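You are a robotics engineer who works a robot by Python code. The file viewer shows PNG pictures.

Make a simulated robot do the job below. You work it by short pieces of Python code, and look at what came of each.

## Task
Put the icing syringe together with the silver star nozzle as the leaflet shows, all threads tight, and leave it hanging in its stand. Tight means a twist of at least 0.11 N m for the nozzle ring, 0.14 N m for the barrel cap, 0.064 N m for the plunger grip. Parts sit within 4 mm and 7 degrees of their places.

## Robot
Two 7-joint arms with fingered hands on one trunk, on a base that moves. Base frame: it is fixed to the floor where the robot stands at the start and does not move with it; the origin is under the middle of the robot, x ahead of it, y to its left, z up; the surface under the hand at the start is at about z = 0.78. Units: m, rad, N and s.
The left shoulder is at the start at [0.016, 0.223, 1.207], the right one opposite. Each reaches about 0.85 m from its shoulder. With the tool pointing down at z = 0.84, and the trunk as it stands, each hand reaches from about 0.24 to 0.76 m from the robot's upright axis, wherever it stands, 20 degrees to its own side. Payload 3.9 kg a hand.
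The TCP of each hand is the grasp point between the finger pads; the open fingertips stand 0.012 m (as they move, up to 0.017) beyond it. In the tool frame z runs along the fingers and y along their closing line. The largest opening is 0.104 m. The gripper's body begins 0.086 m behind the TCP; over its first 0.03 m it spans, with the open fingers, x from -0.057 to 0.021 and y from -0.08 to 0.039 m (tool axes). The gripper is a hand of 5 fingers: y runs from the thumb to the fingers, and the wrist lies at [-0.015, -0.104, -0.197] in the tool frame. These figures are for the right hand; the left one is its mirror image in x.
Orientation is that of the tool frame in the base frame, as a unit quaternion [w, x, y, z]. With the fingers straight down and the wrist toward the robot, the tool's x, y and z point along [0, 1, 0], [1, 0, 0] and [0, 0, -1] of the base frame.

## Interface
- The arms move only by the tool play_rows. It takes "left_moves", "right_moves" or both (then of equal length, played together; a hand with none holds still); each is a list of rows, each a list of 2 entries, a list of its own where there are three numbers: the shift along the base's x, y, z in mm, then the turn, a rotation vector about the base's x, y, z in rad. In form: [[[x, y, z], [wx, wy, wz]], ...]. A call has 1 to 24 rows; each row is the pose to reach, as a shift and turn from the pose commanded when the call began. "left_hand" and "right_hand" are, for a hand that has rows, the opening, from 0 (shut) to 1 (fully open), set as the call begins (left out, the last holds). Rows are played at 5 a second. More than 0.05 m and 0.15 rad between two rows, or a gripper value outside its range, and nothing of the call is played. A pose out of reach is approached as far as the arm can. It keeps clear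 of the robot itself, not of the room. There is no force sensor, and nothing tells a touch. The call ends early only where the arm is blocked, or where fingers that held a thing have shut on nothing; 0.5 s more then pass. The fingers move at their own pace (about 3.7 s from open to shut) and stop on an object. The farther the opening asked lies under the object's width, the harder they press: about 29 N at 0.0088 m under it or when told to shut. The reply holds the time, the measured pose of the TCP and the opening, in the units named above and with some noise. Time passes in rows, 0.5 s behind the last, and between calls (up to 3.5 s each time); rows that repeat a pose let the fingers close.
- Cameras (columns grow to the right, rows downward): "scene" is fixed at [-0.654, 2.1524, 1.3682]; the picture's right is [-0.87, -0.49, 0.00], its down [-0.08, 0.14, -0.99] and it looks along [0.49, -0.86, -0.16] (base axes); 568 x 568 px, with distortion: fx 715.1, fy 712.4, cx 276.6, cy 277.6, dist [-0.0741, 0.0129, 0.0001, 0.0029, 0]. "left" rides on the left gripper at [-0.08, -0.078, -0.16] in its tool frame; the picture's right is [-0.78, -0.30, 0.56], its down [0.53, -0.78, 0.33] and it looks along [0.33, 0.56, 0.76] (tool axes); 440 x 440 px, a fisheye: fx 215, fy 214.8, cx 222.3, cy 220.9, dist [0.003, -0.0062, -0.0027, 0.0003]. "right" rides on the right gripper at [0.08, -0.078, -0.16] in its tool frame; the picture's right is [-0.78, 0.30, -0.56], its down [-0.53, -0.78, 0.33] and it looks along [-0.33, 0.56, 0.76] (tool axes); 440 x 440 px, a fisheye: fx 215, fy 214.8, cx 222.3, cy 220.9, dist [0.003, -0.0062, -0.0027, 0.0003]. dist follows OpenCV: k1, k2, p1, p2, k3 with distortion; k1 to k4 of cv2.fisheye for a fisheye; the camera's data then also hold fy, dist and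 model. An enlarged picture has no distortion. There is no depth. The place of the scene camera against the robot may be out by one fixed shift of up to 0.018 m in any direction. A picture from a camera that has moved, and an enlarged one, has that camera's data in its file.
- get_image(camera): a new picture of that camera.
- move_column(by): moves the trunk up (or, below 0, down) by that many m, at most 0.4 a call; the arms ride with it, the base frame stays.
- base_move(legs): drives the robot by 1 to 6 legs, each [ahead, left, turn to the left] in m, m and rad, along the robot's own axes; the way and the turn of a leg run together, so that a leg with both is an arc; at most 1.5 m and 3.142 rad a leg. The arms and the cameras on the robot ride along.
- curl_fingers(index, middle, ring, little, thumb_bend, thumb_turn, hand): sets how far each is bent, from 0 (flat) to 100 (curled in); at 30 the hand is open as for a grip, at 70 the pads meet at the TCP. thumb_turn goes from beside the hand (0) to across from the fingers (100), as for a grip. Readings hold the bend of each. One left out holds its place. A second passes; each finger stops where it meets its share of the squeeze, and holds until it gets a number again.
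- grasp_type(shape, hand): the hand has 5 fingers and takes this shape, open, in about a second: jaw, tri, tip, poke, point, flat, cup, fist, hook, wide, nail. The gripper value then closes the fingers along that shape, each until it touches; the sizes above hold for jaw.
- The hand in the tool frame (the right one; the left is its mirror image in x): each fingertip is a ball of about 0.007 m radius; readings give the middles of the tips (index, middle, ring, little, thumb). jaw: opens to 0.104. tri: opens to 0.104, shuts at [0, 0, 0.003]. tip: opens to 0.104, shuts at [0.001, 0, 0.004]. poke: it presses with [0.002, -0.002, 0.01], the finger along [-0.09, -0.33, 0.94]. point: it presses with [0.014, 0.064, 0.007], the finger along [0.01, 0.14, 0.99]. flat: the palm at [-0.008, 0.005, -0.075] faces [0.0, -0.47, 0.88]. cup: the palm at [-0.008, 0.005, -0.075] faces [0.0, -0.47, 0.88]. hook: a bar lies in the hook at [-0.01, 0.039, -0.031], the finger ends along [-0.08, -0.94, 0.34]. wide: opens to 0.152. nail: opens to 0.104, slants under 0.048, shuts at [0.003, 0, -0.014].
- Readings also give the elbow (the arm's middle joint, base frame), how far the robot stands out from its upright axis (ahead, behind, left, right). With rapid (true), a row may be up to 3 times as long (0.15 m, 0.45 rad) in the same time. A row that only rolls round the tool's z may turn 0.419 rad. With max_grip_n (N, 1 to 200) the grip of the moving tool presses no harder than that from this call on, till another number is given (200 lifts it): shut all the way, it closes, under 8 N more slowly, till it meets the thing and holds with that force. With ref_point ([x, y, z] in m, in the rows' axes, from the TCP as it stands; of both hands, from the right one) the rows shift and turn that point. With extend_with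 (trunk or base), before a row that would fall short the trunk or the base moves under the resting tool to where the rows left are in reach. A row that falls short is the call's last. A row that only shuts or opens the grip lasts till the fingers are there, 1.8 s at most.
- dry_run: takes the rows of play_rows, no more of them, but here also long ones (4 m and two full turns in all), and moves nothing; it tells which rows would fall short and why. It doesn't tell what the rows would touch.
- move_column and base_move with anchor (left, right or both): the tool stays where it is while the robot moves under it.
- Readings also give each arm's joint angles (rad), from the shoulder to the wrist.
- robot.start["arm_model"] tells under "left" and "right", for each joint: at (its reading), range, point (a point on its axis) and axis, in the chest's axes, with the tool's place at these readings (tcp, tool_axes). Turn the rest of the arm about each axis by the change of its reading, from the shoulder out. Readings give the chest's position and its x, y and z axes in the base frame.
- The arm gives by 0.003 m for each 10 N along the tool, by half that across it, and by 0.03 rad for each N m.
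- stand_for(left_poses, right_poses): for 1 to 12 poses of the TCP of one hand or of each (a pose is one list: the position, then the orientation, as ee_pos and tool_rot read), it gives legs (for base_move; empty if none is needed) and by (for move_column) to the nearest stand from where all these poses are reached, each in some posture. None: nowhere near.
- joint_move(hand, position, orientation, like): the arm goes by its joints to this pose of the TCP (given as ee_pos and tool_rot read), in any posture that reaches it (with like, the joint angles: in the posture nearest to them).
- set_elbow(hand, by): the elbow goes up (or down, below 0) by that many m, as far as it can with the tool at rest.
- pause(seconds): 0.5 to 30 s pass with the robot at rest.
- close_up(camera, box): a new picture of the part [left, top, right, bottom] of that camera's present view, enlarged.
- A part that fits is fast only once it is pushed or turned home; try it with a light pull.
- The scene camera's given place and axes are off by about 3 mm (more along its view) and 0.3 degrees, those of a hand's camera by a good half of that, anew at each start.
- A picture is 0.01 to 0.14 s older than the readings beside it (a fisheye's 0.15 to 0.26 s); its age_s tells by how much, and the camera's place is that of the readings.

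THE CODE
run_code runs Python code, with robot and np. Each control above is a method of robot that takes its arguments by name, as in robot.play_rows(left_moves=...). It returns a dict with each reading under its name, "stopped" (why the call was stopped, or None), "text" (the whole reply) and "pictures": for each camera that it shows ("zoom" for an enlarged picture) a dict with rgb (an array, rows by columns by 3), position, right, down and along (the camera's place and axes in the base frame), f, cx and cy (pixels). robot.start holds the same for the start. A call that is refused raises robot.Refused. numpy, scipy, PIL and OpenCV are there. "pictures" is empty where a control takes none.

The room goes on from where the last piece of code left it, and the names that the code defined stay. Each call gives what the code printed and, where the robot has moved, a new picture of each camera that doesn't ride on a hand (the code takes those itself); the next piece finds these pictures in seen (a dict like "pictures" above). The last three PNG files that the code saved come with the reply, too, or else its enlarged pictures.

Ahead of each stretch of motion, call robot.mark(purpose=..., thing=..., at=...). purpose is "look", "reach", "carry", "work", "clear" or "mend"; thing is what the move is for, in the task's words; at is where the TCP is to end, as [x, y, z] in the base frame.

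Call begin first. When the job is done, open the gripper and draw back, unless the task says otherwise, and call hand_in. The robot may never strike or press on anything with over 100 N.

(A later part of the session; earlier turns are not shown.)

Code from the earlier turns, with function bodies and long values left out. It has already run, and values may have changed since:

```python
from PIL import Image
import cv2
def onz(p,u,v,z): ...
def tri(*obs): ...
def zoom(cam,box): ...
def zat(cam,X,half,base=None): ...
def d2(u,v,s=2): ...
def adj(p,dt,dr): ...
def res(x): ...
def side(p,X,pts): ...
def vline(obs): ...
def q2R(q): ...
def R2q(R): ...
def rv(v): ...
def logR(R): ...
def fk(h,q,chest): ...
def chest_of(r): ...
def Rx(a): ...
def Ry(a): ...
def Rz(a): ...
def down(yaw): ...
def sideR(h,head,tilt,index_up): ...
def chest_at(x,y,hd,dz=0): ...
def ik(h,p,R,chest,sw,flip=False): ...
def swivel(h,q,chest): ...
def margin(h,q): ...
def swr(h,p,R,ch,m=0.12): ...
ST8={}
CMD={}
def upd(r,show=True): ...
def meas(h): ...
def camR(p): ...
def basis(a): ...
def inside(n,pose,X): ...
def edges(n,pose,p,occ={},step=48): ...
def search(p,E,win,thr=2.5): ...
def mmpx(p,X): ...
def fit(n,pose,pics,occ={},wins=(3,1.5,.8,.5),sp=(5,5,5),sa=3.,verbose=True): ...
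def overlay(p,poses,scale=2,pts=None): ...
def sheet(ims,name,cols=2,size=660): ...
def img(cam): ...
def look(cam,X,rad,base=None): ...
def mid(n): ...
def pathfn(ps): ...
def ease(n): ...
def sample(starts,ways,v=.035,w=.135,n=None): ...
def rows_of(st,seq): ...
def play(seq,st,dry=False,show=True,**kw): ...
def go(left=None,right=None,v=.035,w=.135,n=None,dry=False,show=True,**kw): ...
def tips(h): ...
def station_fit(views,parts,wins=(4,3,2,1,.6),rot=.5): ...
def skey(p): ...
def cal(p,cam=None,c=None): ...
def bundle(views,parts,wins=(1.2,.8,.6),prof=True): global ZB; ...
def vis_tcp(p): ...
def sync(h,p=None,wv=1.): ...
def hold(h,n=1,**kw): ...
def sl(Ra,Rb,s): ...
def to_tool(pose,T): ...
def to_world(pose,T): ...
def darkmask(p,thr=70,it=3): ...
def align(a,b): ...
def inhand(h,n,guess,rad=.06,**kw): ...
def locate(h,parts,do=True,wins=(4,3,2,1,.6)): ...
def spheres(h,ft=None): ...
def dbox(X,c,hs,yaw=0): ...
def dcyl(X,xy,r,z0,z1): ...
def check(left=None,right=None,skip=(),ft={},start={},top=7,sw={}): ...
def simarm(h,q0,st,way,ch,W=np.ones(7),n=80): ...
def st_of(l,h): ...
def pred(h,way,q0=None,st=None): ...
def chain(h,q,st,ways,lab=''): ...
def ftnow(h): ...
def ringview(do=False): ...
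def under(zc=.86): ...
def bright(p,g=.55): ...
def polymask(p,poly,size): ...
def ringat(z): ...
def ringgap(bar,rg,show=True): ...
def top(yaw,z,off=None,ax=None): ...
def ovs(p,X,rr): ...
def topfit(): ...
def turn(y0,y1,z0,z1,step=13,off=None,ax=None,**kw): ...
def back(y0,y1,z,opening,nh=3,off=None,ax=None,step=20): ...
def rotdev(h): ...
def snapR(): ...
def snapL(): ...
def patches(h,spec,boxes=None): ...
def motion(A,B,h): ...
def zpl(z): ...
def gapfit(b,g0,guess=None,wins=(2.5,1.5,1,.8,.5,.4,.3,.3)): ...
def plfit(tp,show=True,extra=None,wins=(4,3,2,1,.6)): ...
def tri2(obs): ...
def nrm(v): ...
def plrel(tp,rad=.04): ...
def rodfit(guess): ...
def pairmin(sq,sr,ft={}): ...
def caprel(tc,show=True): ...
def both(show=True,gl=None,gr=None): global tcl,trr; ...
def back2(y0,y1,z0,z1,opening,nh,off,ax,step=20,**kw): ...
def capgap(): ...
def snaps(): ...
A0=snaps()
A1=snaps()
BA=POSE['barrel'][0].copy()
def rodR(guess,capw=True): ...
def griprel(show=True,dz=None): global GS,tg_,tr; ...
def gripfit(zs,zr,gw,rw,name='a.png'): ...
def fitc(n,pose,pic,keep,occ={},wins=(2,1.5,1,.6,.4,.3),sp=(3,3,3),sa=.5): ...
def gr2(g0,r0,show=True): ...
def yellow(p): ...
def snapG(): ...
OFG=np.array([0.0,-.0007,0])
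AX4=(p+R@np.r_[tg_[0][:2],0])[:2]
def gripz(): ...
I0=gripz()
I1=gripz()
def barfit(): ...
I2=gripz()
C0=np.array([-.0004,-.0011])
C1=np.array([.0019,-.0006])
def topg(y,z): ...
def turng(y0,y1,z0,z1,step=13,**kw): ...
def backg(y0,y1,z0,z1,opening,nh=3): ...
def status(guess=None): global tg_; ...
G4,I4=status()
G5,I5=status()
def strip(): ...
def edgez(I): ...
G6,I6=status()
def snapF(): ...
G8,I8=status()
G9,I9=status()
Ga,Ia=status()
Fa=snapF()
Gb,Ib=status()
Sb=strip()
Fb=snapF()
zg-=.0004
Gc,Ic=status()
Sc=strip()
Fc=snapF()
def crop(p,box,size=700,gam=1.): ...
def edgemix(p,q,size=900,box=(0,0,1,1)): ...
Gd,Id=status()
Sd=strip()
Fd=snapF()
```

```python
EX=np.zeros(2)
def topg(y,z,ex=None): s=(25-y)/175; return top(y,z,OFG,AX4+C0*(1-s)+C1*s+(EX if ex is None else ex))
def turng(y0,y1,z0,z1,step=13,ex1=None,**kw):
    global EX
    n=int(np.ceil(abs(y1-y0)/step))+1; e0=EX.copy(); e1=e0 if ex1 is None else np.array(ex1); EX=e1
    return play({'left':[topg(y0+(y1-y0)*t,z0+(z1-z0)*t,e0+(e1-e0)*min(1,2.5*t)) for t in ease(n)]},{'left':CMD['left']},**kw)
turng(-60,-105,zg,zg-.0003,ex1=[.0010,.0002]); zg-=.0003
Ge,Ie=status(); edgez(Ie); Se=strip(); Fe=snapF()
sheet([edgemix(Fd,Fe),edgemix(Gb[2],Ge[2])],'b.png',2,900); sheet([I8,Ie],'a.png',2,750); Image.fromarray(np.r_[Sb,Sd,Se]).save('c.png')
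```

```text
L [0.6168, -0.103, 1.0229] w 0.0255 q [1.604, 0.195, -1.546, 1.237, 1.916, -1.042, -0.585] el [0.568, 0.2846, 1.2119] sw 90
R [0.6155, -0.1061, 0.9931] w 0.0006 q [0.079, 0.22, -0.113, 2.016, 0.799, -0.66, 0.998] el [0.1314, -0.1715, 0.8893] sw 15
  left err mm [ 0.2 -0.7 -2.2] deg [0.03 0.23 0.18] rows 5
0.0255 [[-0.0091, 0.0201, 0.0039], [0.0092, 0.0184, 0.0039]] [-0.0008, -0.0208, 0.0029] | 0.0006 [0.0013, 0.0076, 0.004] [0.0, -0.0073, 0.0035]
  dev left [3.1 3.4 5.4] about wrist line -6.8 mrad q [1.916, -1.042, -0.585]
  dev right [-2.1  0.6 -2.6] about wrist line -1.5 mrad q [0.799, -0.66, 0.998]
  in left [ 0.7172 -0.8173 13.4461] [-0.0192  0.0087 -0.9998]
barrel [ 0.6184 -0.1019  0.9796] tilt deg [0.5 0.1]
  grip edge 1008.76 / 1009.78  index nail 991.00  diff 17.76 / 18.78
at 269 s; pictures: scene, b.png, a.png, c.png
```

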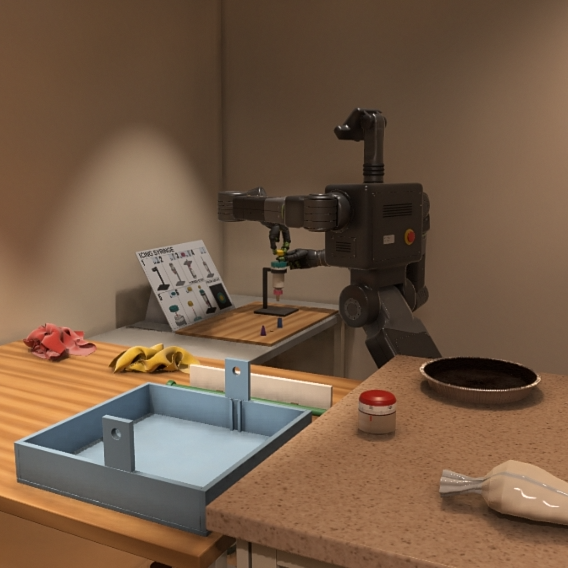

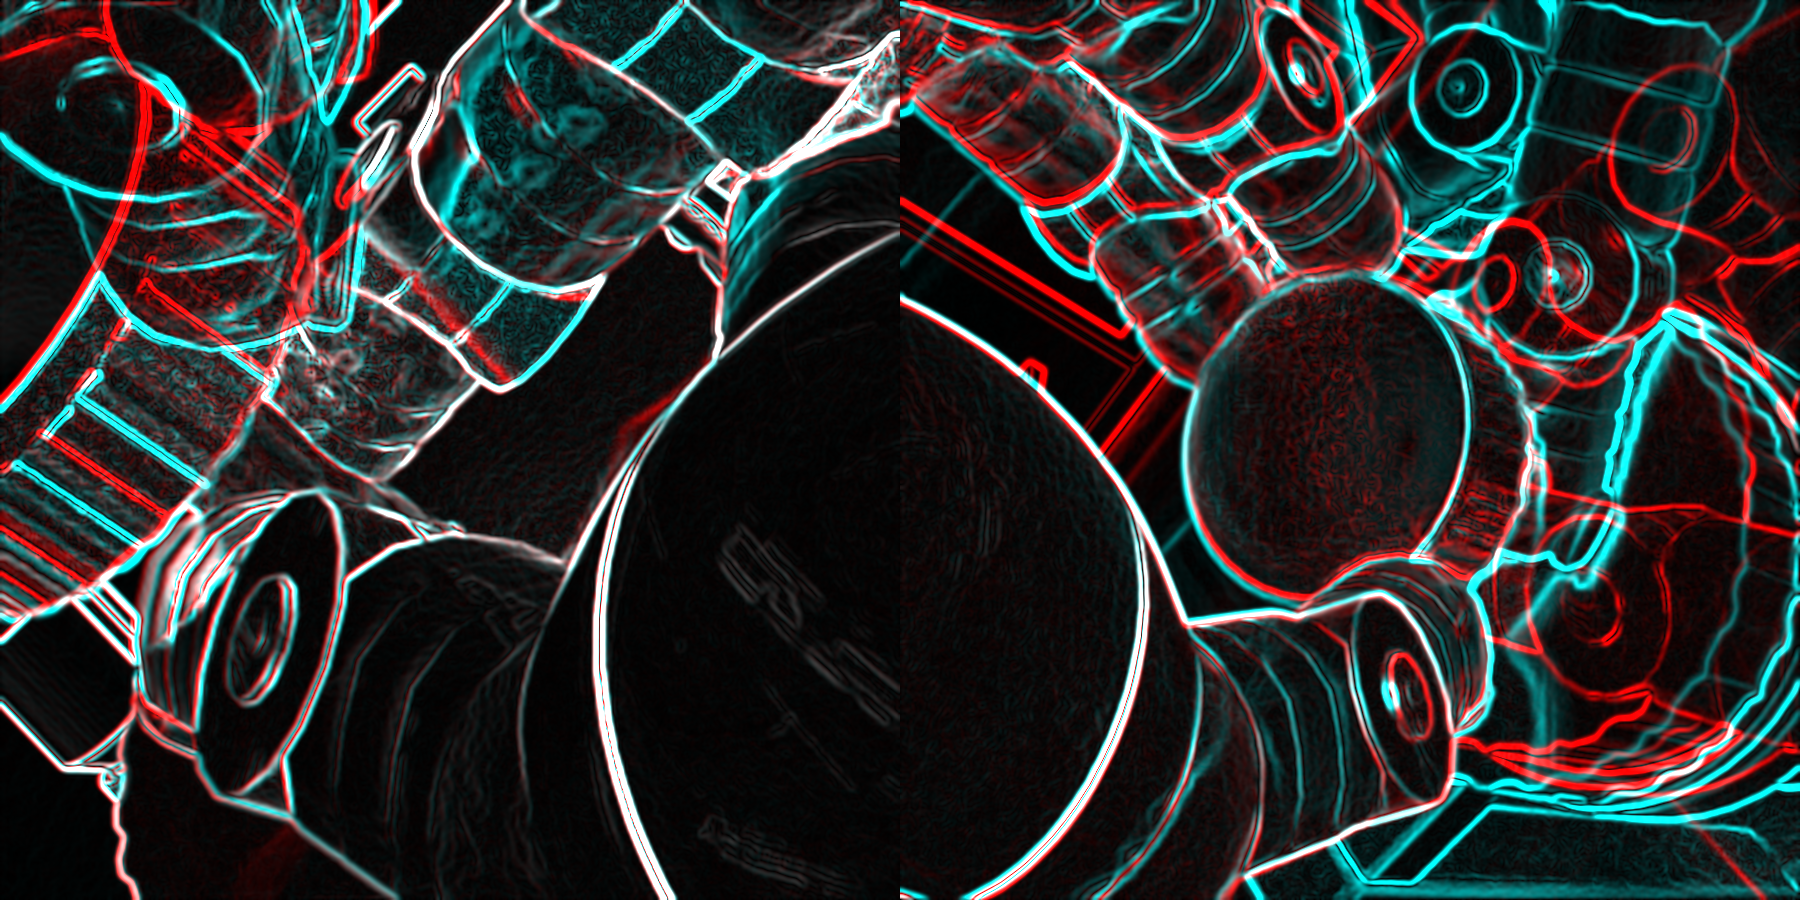

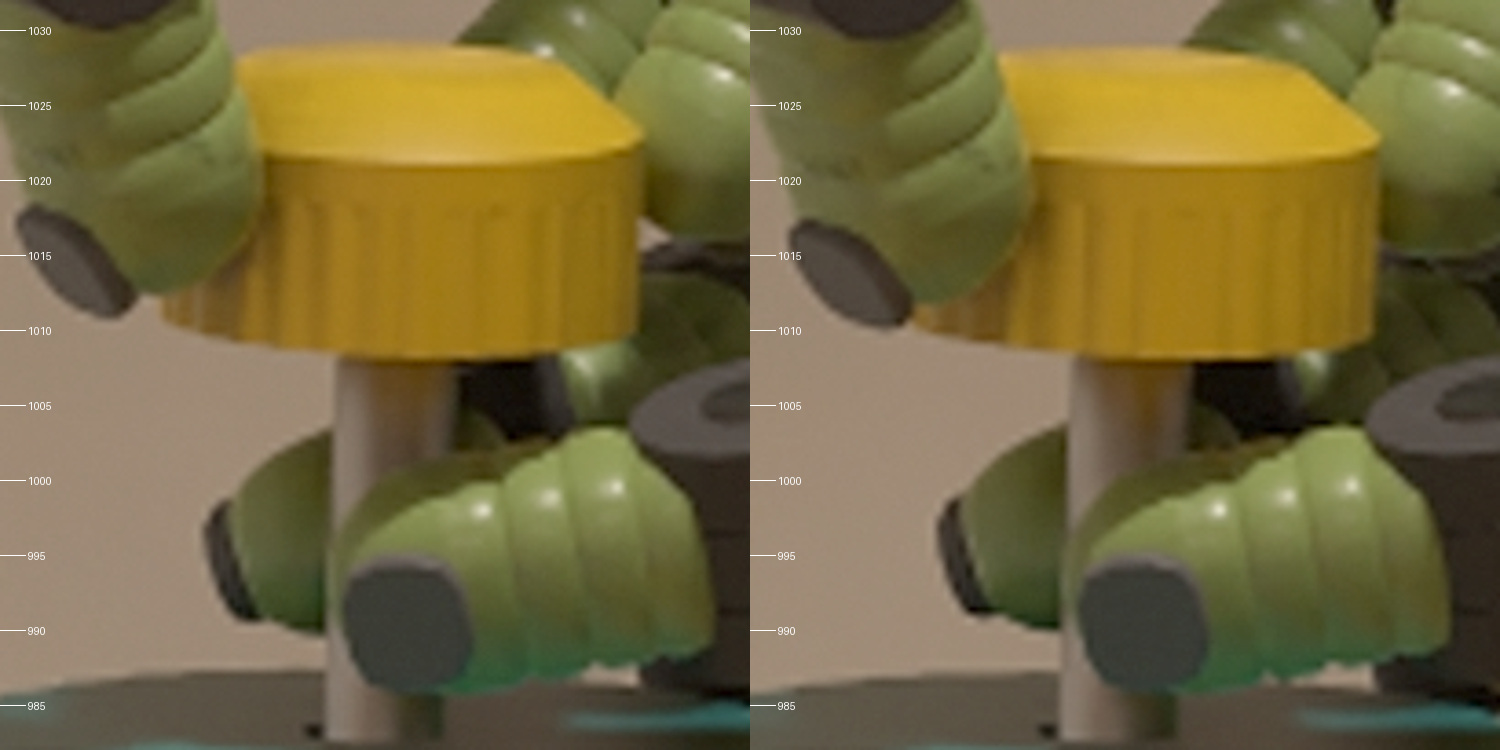

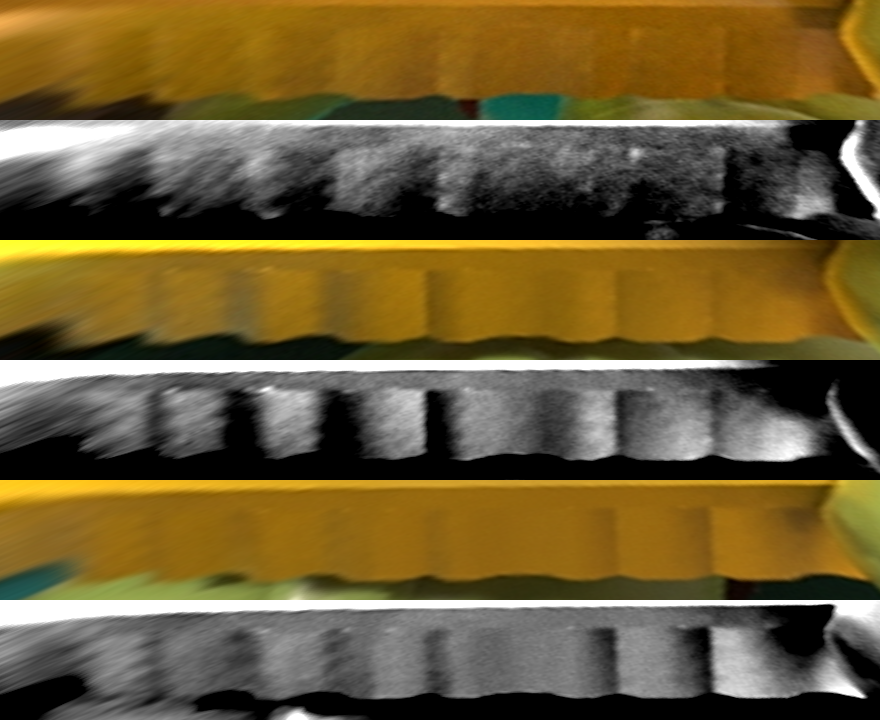

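```python
hold('left',1,max_grip_n=14)
pr_,Rr_=CMD['right']; n=4; s=ease(n)
play({'left':[topg(-105,zg-.0052*t) for t in s],'right':[(pr_+np.array([-.0004,-.0002,-.0018])*min(1,2*t),Rr_) for t in s]},dict(CMD)); zg-=.0052
Gf,If=status((np.array([0.0005,-.001,.013]),np.array([0,0,-1.]))); edgez(If); Sf=strip(); Ff=snapF()
sheet([edgemix(Fe,Ff),edgemix(Ge[2],Gf[2])],'b.png',2,900); sheet([Ie,If,Ge[0],Gf[0]],'a.png',2,700)
```

```text
left t 269.3 w 0.0234 [60.0, 61.0, 100.0, 100.0, 61.0, 100.0] [[-0.0089, 0.0195, 0.0042], [0.0092, 0.0184, 0.0039], [0.0251, -0.0052, -0.0653], [0.0363, -0.0042, -0.0698], [-0.0004, -0.0203, 0.003]] [0.6182, -0.1031, 1.022]
L [0.6176, -0.1033, 1.0209] w 0.0241 q [1.597, 0.194, -1.543, 1.229, 1.918, -1.045, -0.602] el [0.5654, 0.2824, 1.2097] sw 89
R [0.6152, -0.1058, 0.9946] w 0.0007 q [0.077, 0.22, -0.115, 2.012, 0.801, -0.653, 0.993] el [0.1314, -0.1715, 0.8893] sw 15
  left err mm [ 1. -1.  1.] deg [-0.07  0.36 -0.29] rows 4
  right err mm [ 0.3 -0.9  1.9] deg [-0.07 -0.01 -0.06] rows 4
0.0241 [[-0.0091, 0.0192, 0.0023], [0.0092, 0.0184, 0.0039]] [-0.0004, -0.0203, 0.003] | 0.0007 [0.0013, 0.0076, 0.004] [0.0012, -0.0068, 0.0018]
  dev left [ 0.7  2.9 -2.6] about wrist line 0.9 mrad q [1.918, -1.045, -0.602]
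  dev right [-1.3 -0.9 -3.8] about wrist line -1.3 mrad q [0.801, -0.653, 0.993]
  in left [ 0.6477 -0.3708 12.729 ] [-0.0169  0.003  -0.9999]
barrel [ 0.618  -0.1017  0.9791] tilt deg [ 0.3 -0.4]
  grip edge 1008.00 / 1008.76  index nail 989.95  diff 18.04 / 18.80
at 270 s; pictures: scene, b.png, a.png
```

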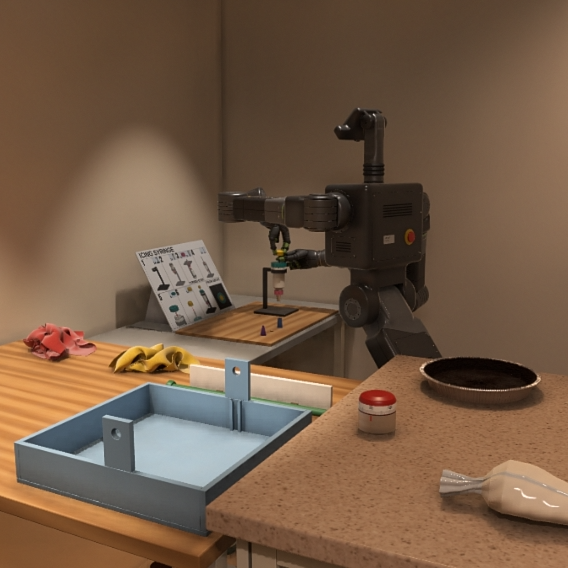

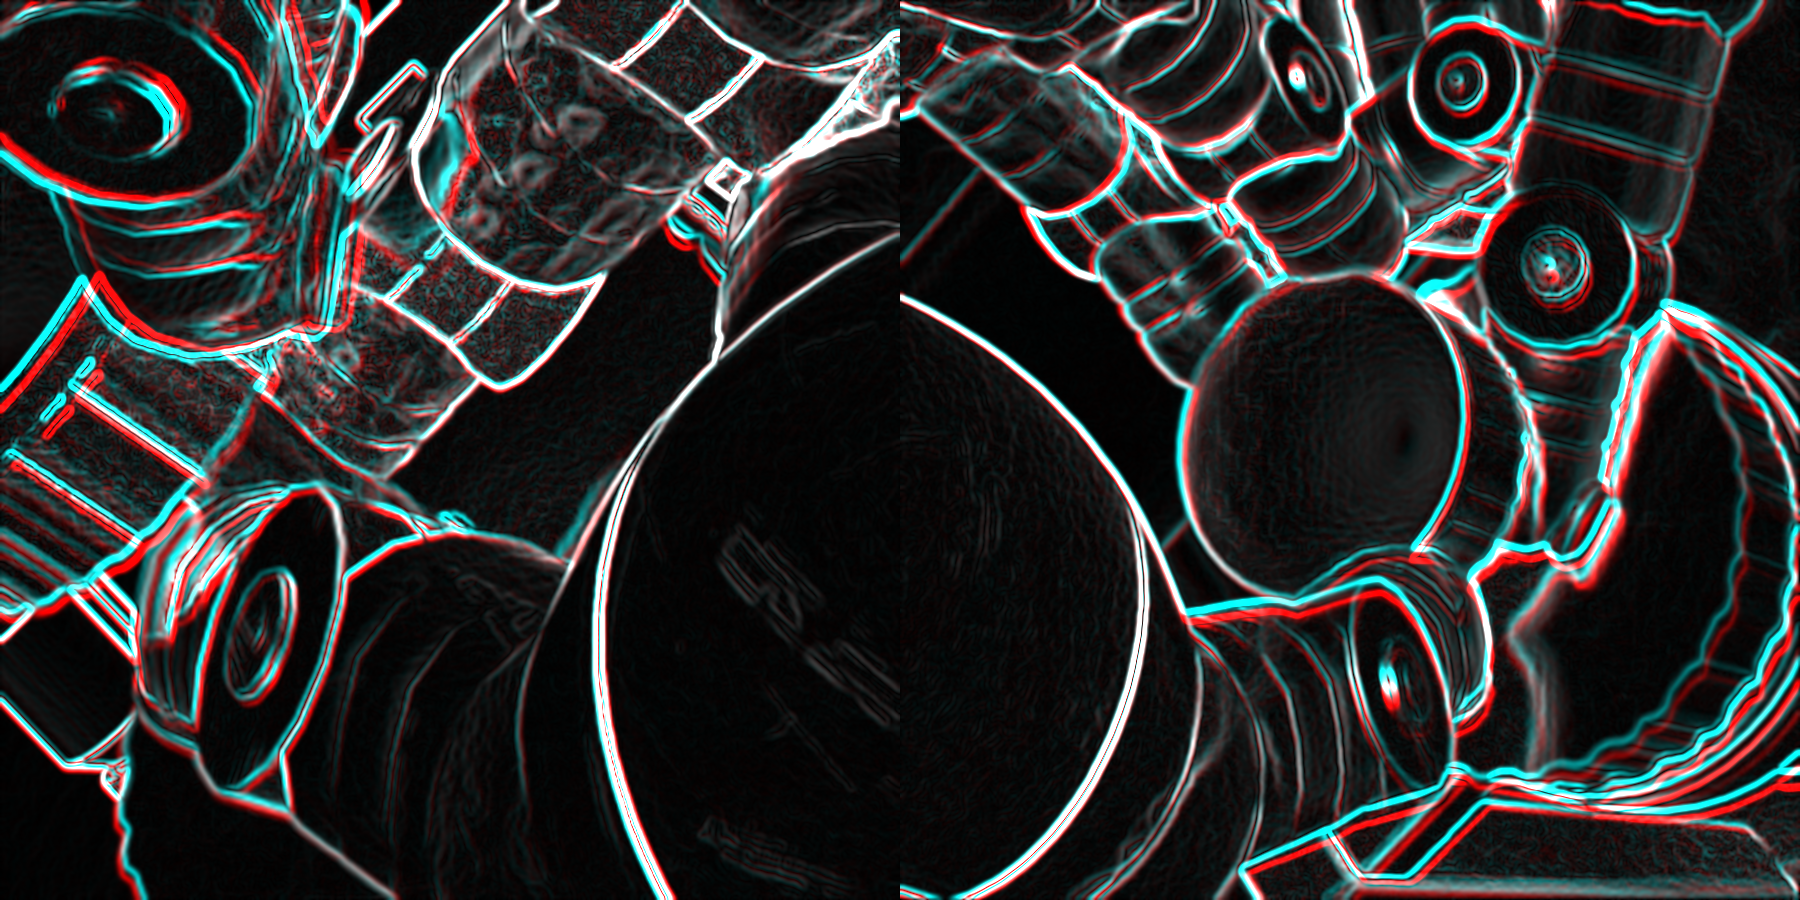

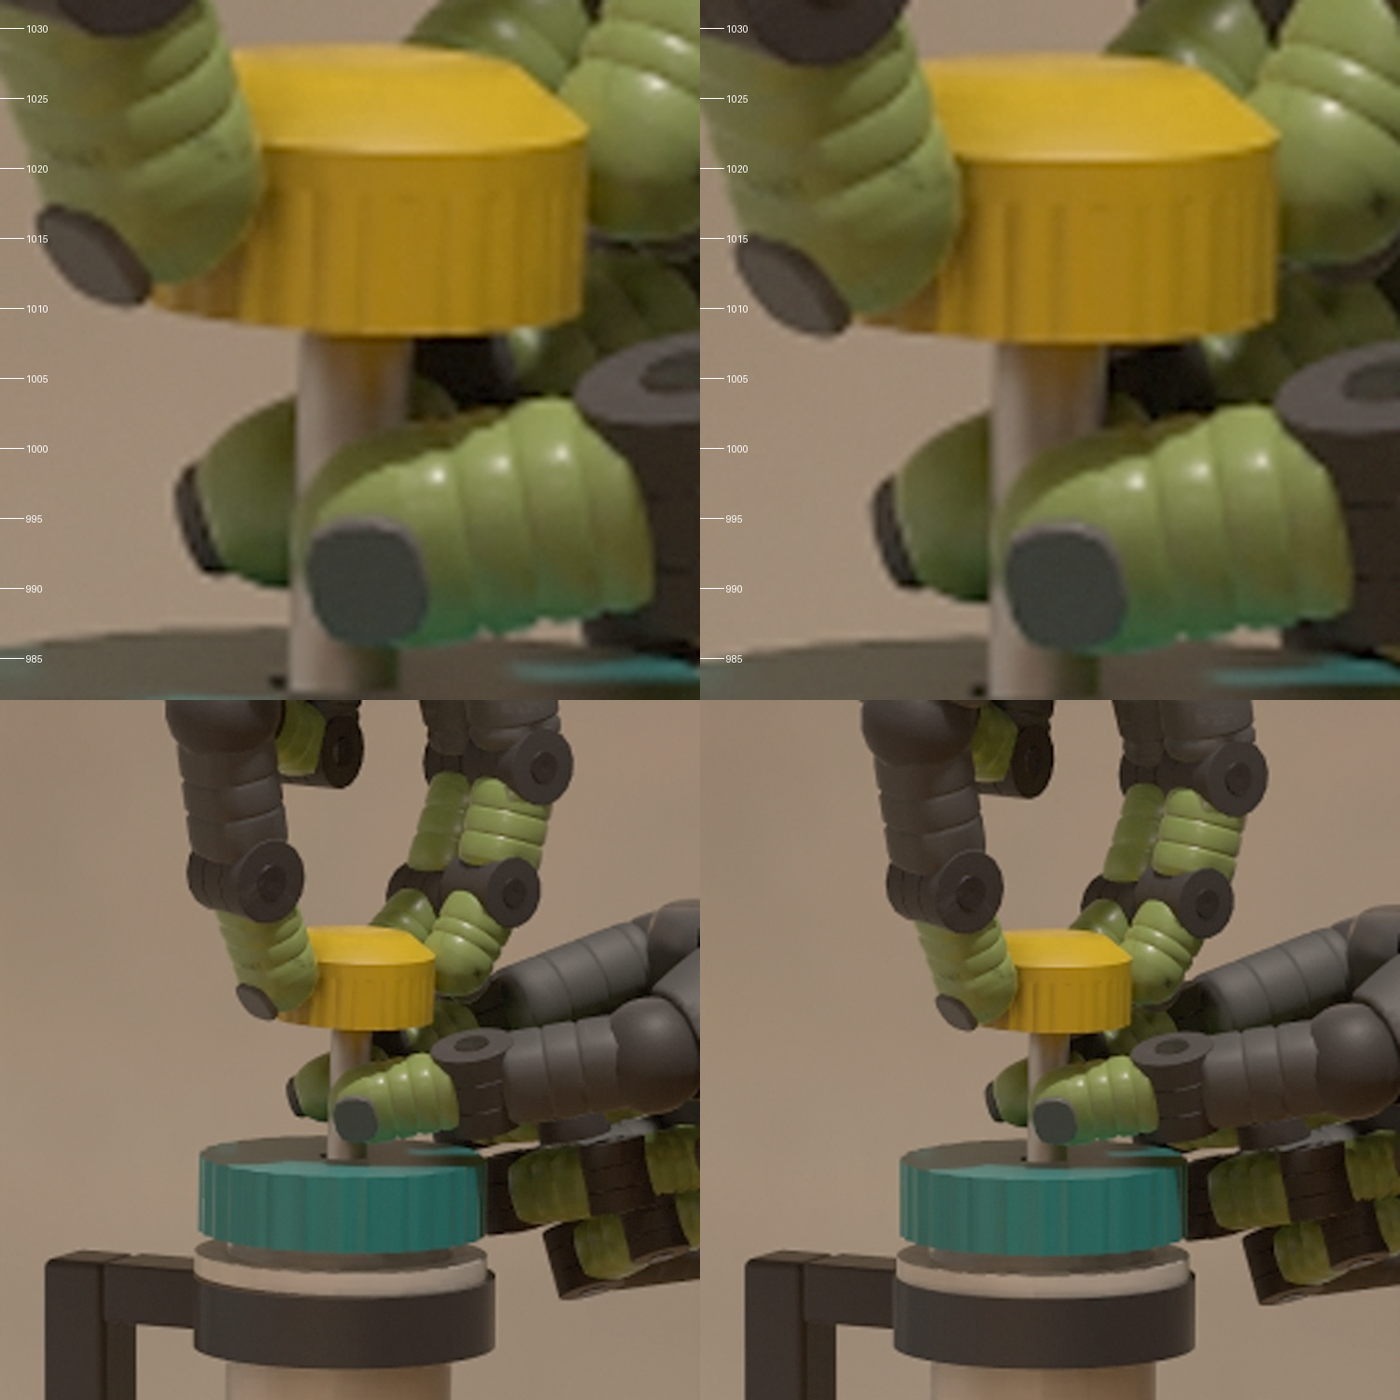

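```python
Cf=look('scene',BA+[0,0,-.005],.03)
turng(-105,-133,zg,zg,step=9)
Gg,Ig=status((np.array([0.0005,-.001,.0127]),np.array([0,0,-1.]))); edgez(Ig); Sg=strip(); Fg=snapF(); Cg=look('scene',BA+[0,0,-.005],.03)
sheet([edgemix(Cf,Cg),edgemix(Gf[2],Gg[2])],'b.png',2,900); sheet([If,Ig,Gf[0],Gg[0]],'a.png',2,700); Image.fromarray(np.r_[Se,Sf,Sg]).save('c.png')
```

```text
L [0.6175, -0.1031, 1.0216] w 0.0241 q [1.559, 0.031, -1.449, 0.887, 2.072, -1.395, -1.215] el [0.5551, 0.2303, 1.2006] sw 83
R [0.6149, -0.1058, 0.9945] w 0.0006 q [0.077, 0.22, -0.113, 2.014, 0.801, -0.656, 0.995] el [0.1314, -0.1716, 0.8906] sw 15
  left err mm [ 0.8 -1.   1.7] deg [-0.36  0.02  0.08] rows 5
0.0241 [[-0.0091, 0.0192, 0.0023], [0.0092, 0.0184, 0.0039]] [-0.0004, -0.0203, 0.003] | 0.0006 [0.0013, 0.0076, 0.004] [0.0007, -0.0083, 0.0017]
  dev left [-5.  -1.7  0.4] about wrist line 2.0 mrad q [2.072, -1.395, -1.215]
  dev right [-1.1 -0.3 -3.2] about wrist line -1.0 mrad q [0.801, -0.656, 0.995]
  in left [ 0.8703 -0.2719 12.2556] [-0.009   0.0046 -0.9999]
barrel [ 0.6178 -0.102   0.979 ] tilt deg [ 0.3 -0.2]
  grip edge 1007.70 / 1008.71  index nail 989.79  diff 17.91 / 18.91
at 272 s; pictures: scene, b.png, a.png, c.png
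```

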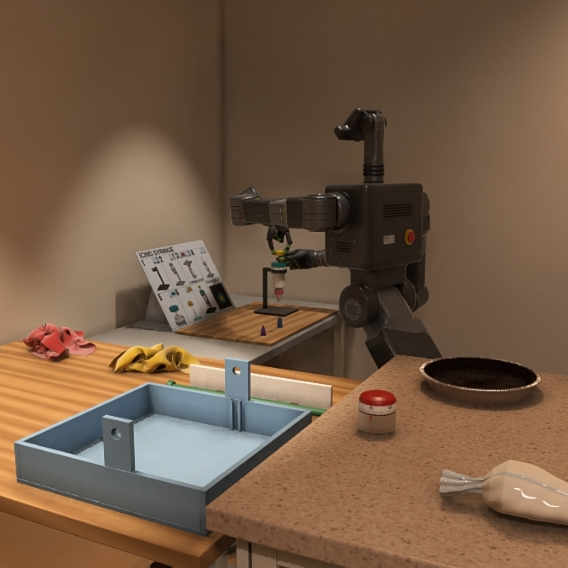

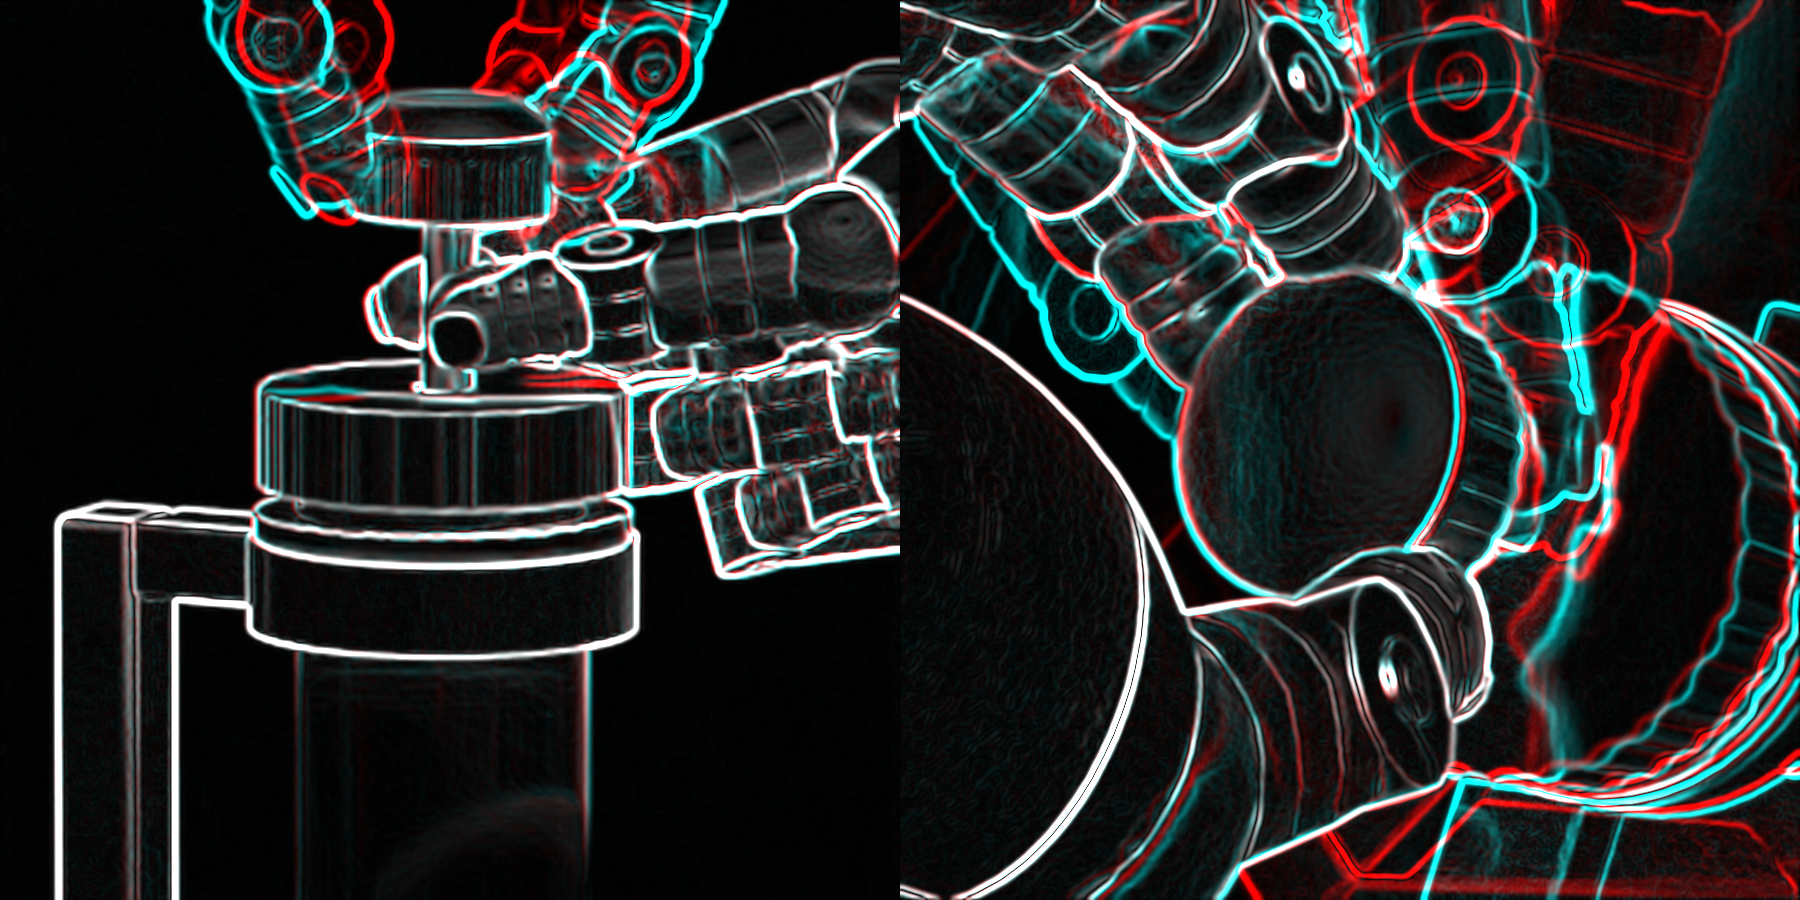

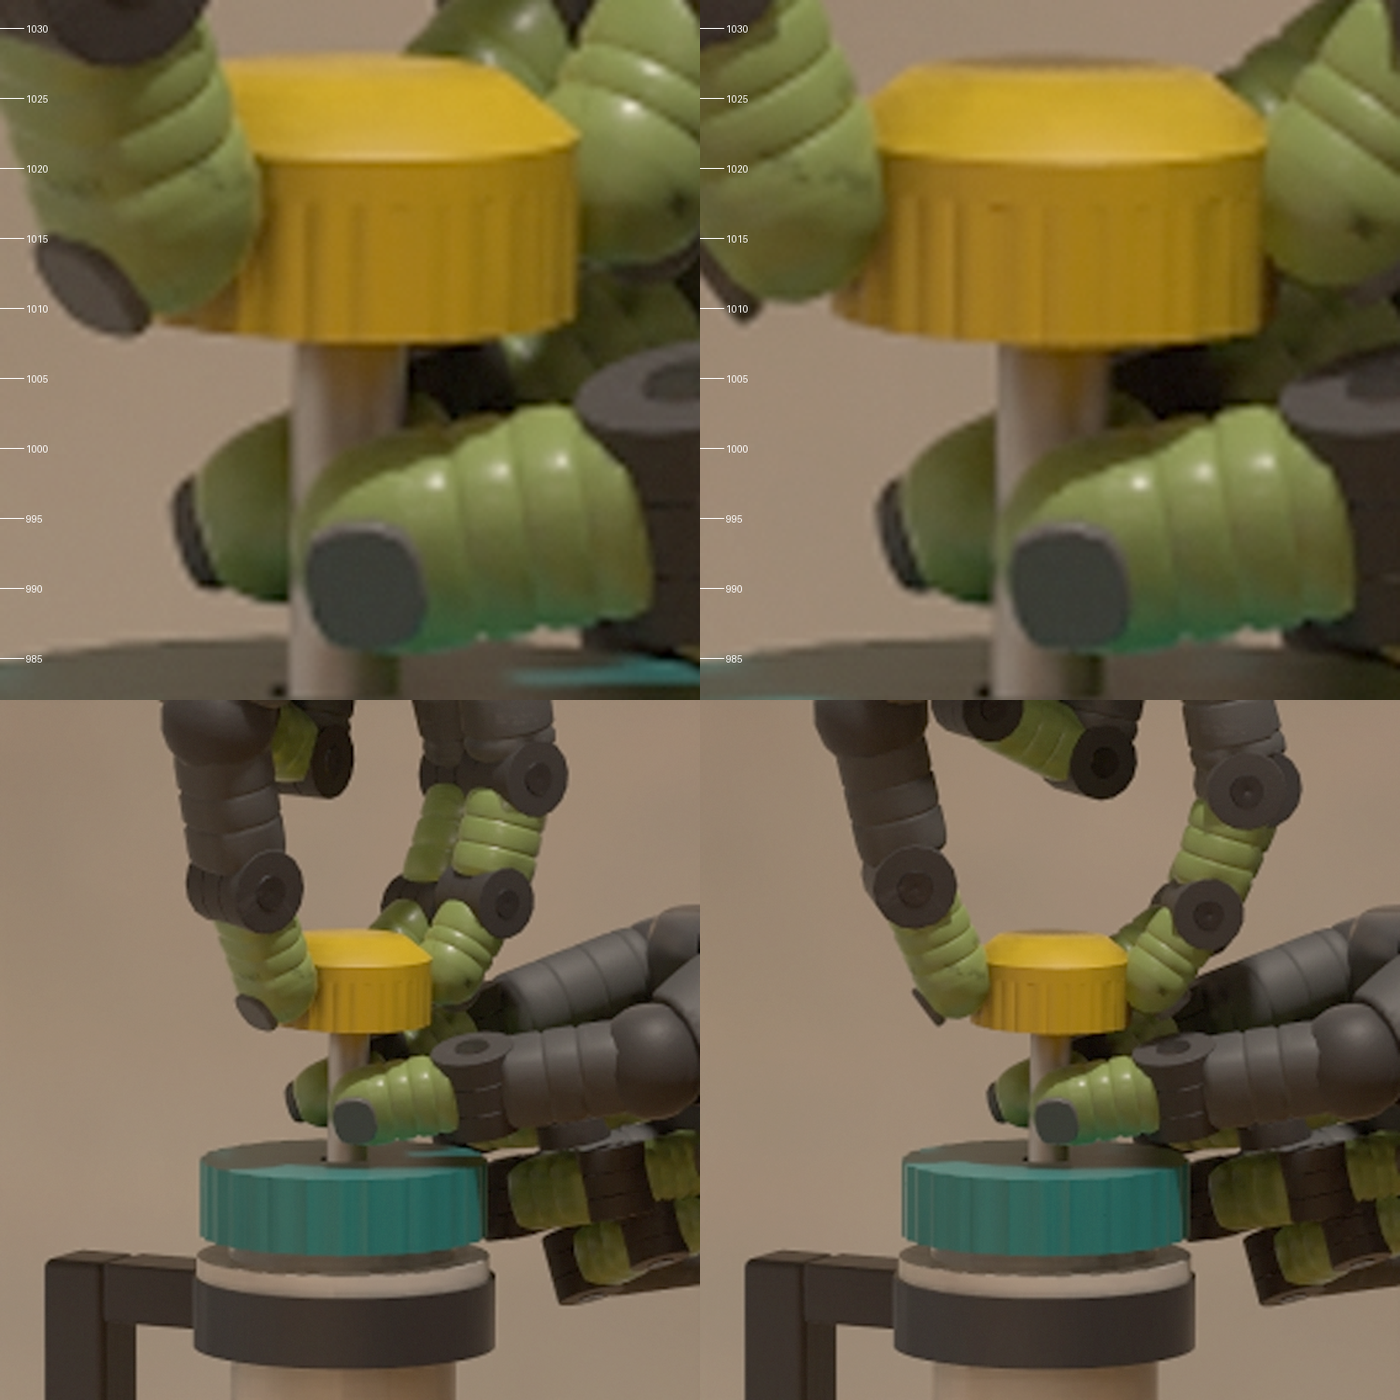

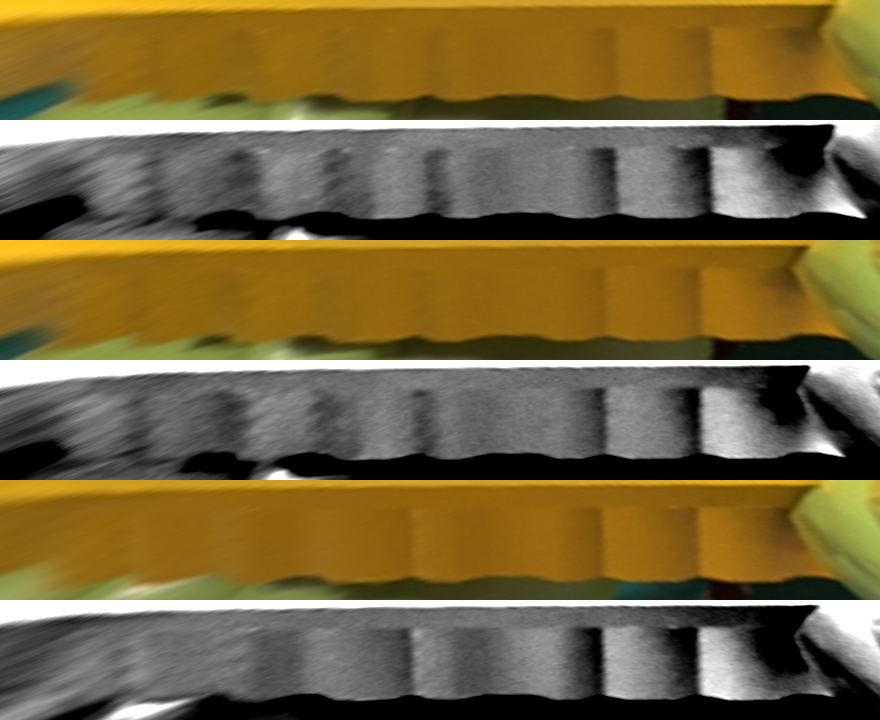

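```python
def dome(I=None):
    out=[]
    for k in range(1 if I is not None else 3):
        J=I if I is not None else gripz(); a=cv2.GaussianBlur(np.asarray(J).astype(float),(0,0),1.5)
        pr=a[0:110,350:420].mean(1); d=np.linalg.norm(np.gradient(pr,axis=0),axis=1); k_=np.where(d>max(.5,d.max()*.25))[0]; k_=k_[k_>3][0]; w=d[k_-3:k_+10]; y=k_-3+(w*np.arange(len(w))).sum()/w.sum()
        pr=a[660:720,120:200].mean(1); d=np.linalg.norm(np.gradient(pr,axis=0),axis=1); w=np.clip(d-d.max()*.4,0,None); yc=660+(w*np.arange(len(w))).sum()/w.sum()
        out.append((1032-y/15,1032-yc/15))
    print('  dome top %.2f  cap back edge %.2f'%tuple(np.mean(out,0)))
for nm_,I in(('I0',I0),('I1',I1),('I2',I2),('I4',I4),('I5',I5),('I6',I6),('I8',I8),('I9',I9),('Ia',Ia),('Ie',Ie),('If',If),('Ig',Ig)): print(nm_,end=''); dome(I)
EX=np.array([.0008,.0002]); z1=zg+.0045
n=int(np.ceil(158/20))+1
seq=[topg(-133,zg+.002),topg(-133,zg+.003),topg(-133,zg+.0035),topg(-133,z1)]+[topg(-133+158*t,z1) for t in ease(n)]
play({'left':seq},{'left':CMD['left']},left_hand=.36); zg=z1
Gh,Ih=status(); edgez(Ih); dome(); Fh=snapF()
sheet([Ig,Ih,Gh[0],Gh[2]],'a.png',2,700)
```

```text
I0  dome top 1030.93  cap back edge 986.21
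I1  dome top 1030.48  cap back edge 987.84
I2  dome top 1030.41  cap back edge 986.21
I4  dome top 1030.48  cap back edge 986.21
I5  dome top 1030.43  cap back edge 986.36
I6  dome top 1029.55  cap back edge 986.23
I8  dome top 1029.52  cap back edge 987.08
I9  dome top 1028.93  cap back edge 986.81
Ia  dome top 1028.89  cap back edge 986.26
Ie  dome top 1029.06  cap back edge 986.90
If  dome top 1028.52  cap back edge 986.26
Ig  dome top 1028.28  cap back edge 986.23
L [0.6171, -0.1035, 1.0223] w 0.0359 q [1.689, -0.168, -1.655, 1.225, 1.131, -1.831, 2.053] el [0.5262, 0.1715, 1.2396] sw 99
R [0.6151, -0.1073, 0.9935] w 0.0007 q [0.077, 0.218, -0.115, 2.016, 0.799, -0.658, 0.995] el [0.1327, -0.1723, 0.8873] sw 15
  left err mm [ 1.6 -1.8 -2.1] deg [-0.06 -0.1   0.  ] rows 13
0.0359 [[-0.0088, 0.0254, 0.0038], [0.0092, 0.0256, 0.0046]] [0.0008, -0.0274, 0.0034] | 0.0007 [0.0013, 0.0076, 0.004] [0.0007, -0.0083, 0.0017]
  dev left [-1.7 -0.8 -0.7] about wrist line -0.3 mrad q [1.131, -1.831, 2.053]
  dev right [-2.5 -0.8 -1.8] about wrist line -2.5 mrad q [0.799, -0.658, 0.995]
  in left [-0.4569 -1.1553 13.5142] [ 0.0088 -0.0022 -1.    ]
barrel [ 0.6173 -0.1021  0.9791] tilt deg [ 0.3 -0.4]
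  grip edge 1007.92 / 1008.77  index nail 989.94  diff 17.98 / 18.82
  dome top 1028.35  cap back edge 986.21
at 275 s; pictures: scene, a.png
```

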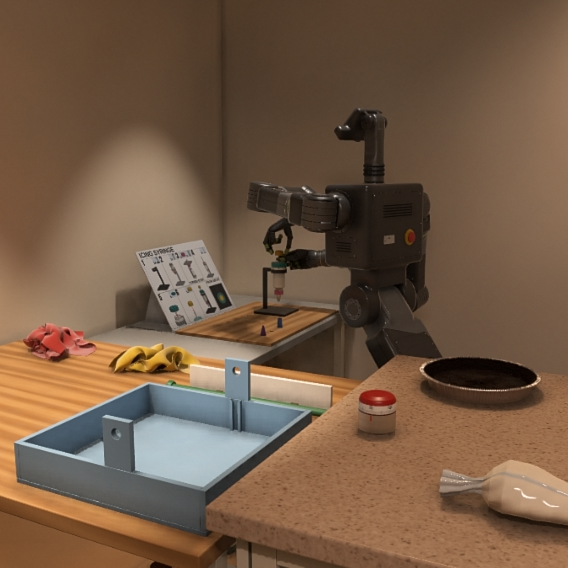

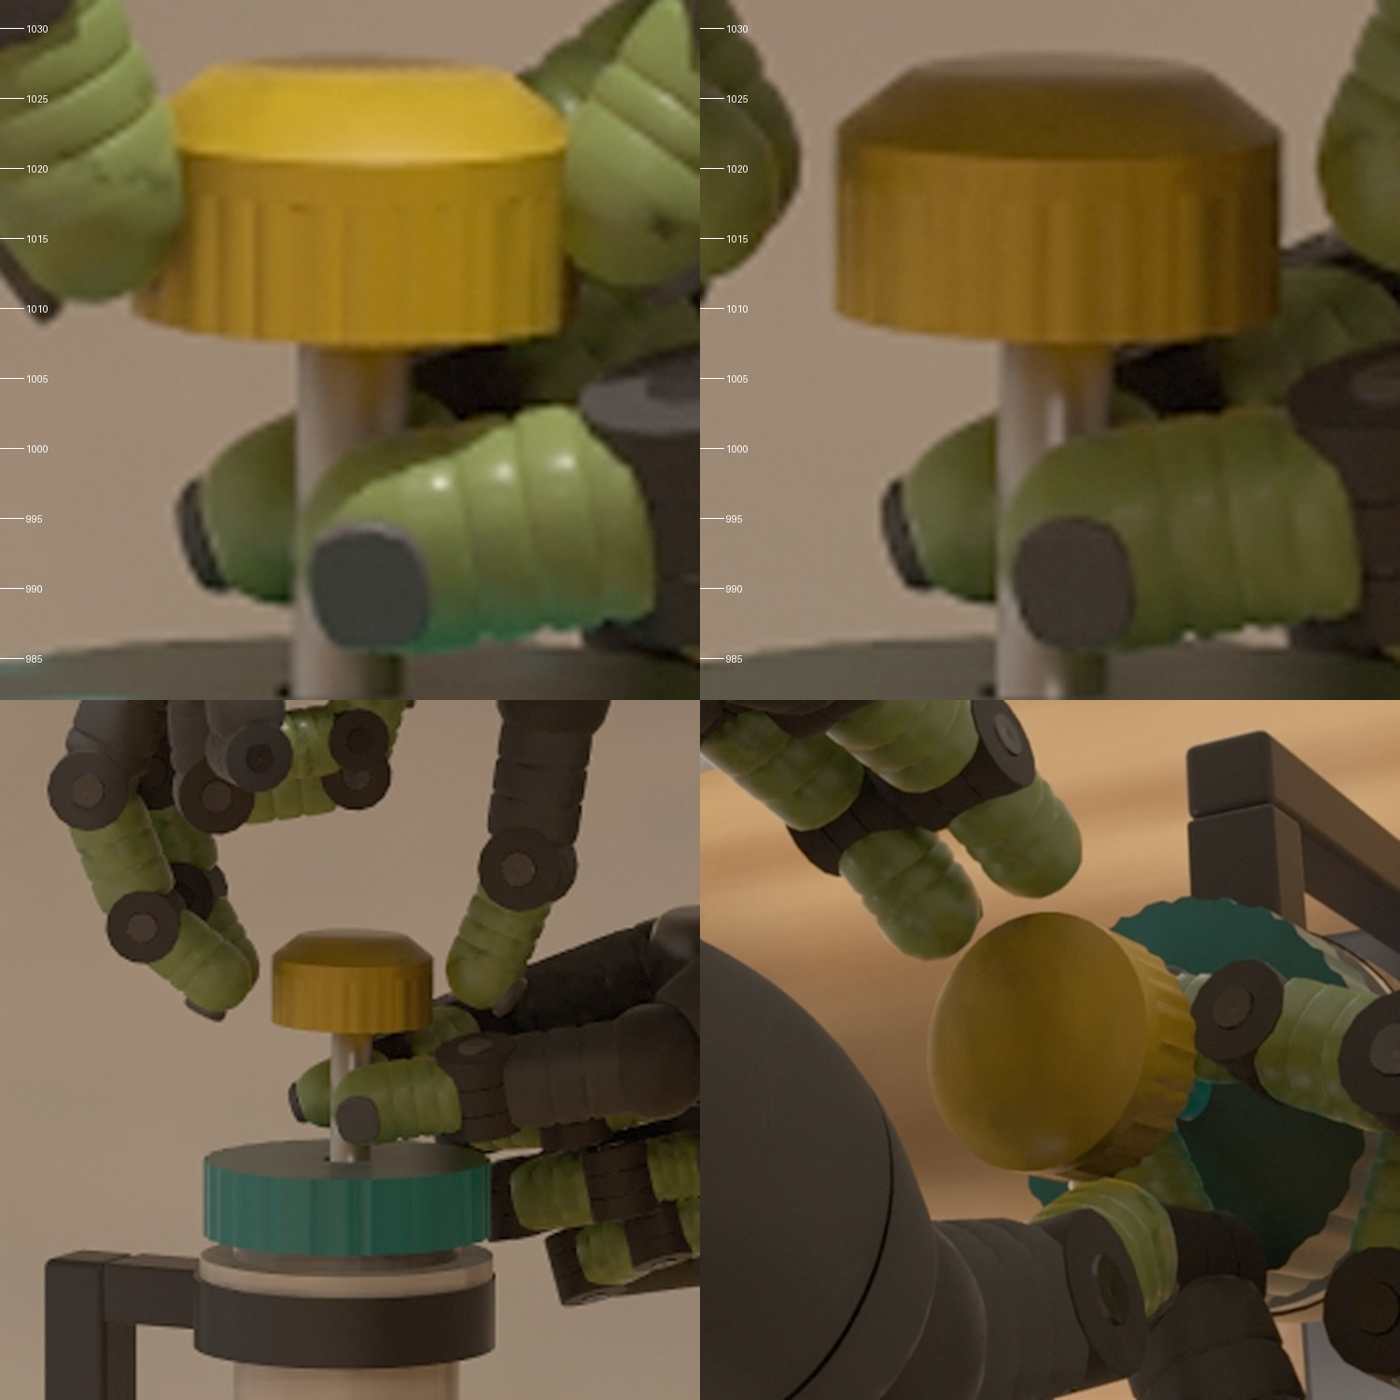

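```python
EX=np.array([.0003,-.0002])
play({'left':[topg(25,zg)]},{'left':CMD['left']},left_hand=0,max_grip_n=3,show=False)
print(ST8['t'],ST8['left_grip_width'],ST8['left_fingertips'])
if ST8['left_grip_width']>.029: hold('left',1,left_hand=0)
Gi,Ii=status(); dome(); Si=strip(); Fi=snapF(); Ci=look('scene',BA+[0,0,-.005],.03)
sheet([Ih,Ii,Gi[0],Gi[2]],'a.png',2,700)
```

```text
276.2 0.0228 [[-0.0096, 0.0188, 0.0046], [0.0088, 0.0193, 0.0043], [0.025, -0.0061, -0.0599], [0.0367, -0.0076, -0.066], [0.0, -0.022, 0.0038]]
0.0228 [[-0.0096, 0.0188, 0.0046], [0.0088, 0.0193, 0.0043]] [0.0, -0.022, 0.0038] | 0.0007 [0.0013, 0.0076, 0.004] [0.0007, -0.0083, 0.0017]
  dev left [ 0.4  1.2 -3. ] about wrist line 3.0 mrad q [1.131, -1.831, 2.049]
  dev right [-2.8 -0.9 -2. ] about wrist line -2.8 mrad q [0.801, -0.658, 0.995]
  in left [-0.0736 -1.3685 13.4371] [-0.0016 -0.0126 -0.9999]
barrel [ 0.6173 -0.1021  0.9791] tilt deg [ 0.4 -0.3]
  dome top 1028.36  cap back edge 986.20
at 276 s; pictures: scene, a.png
```

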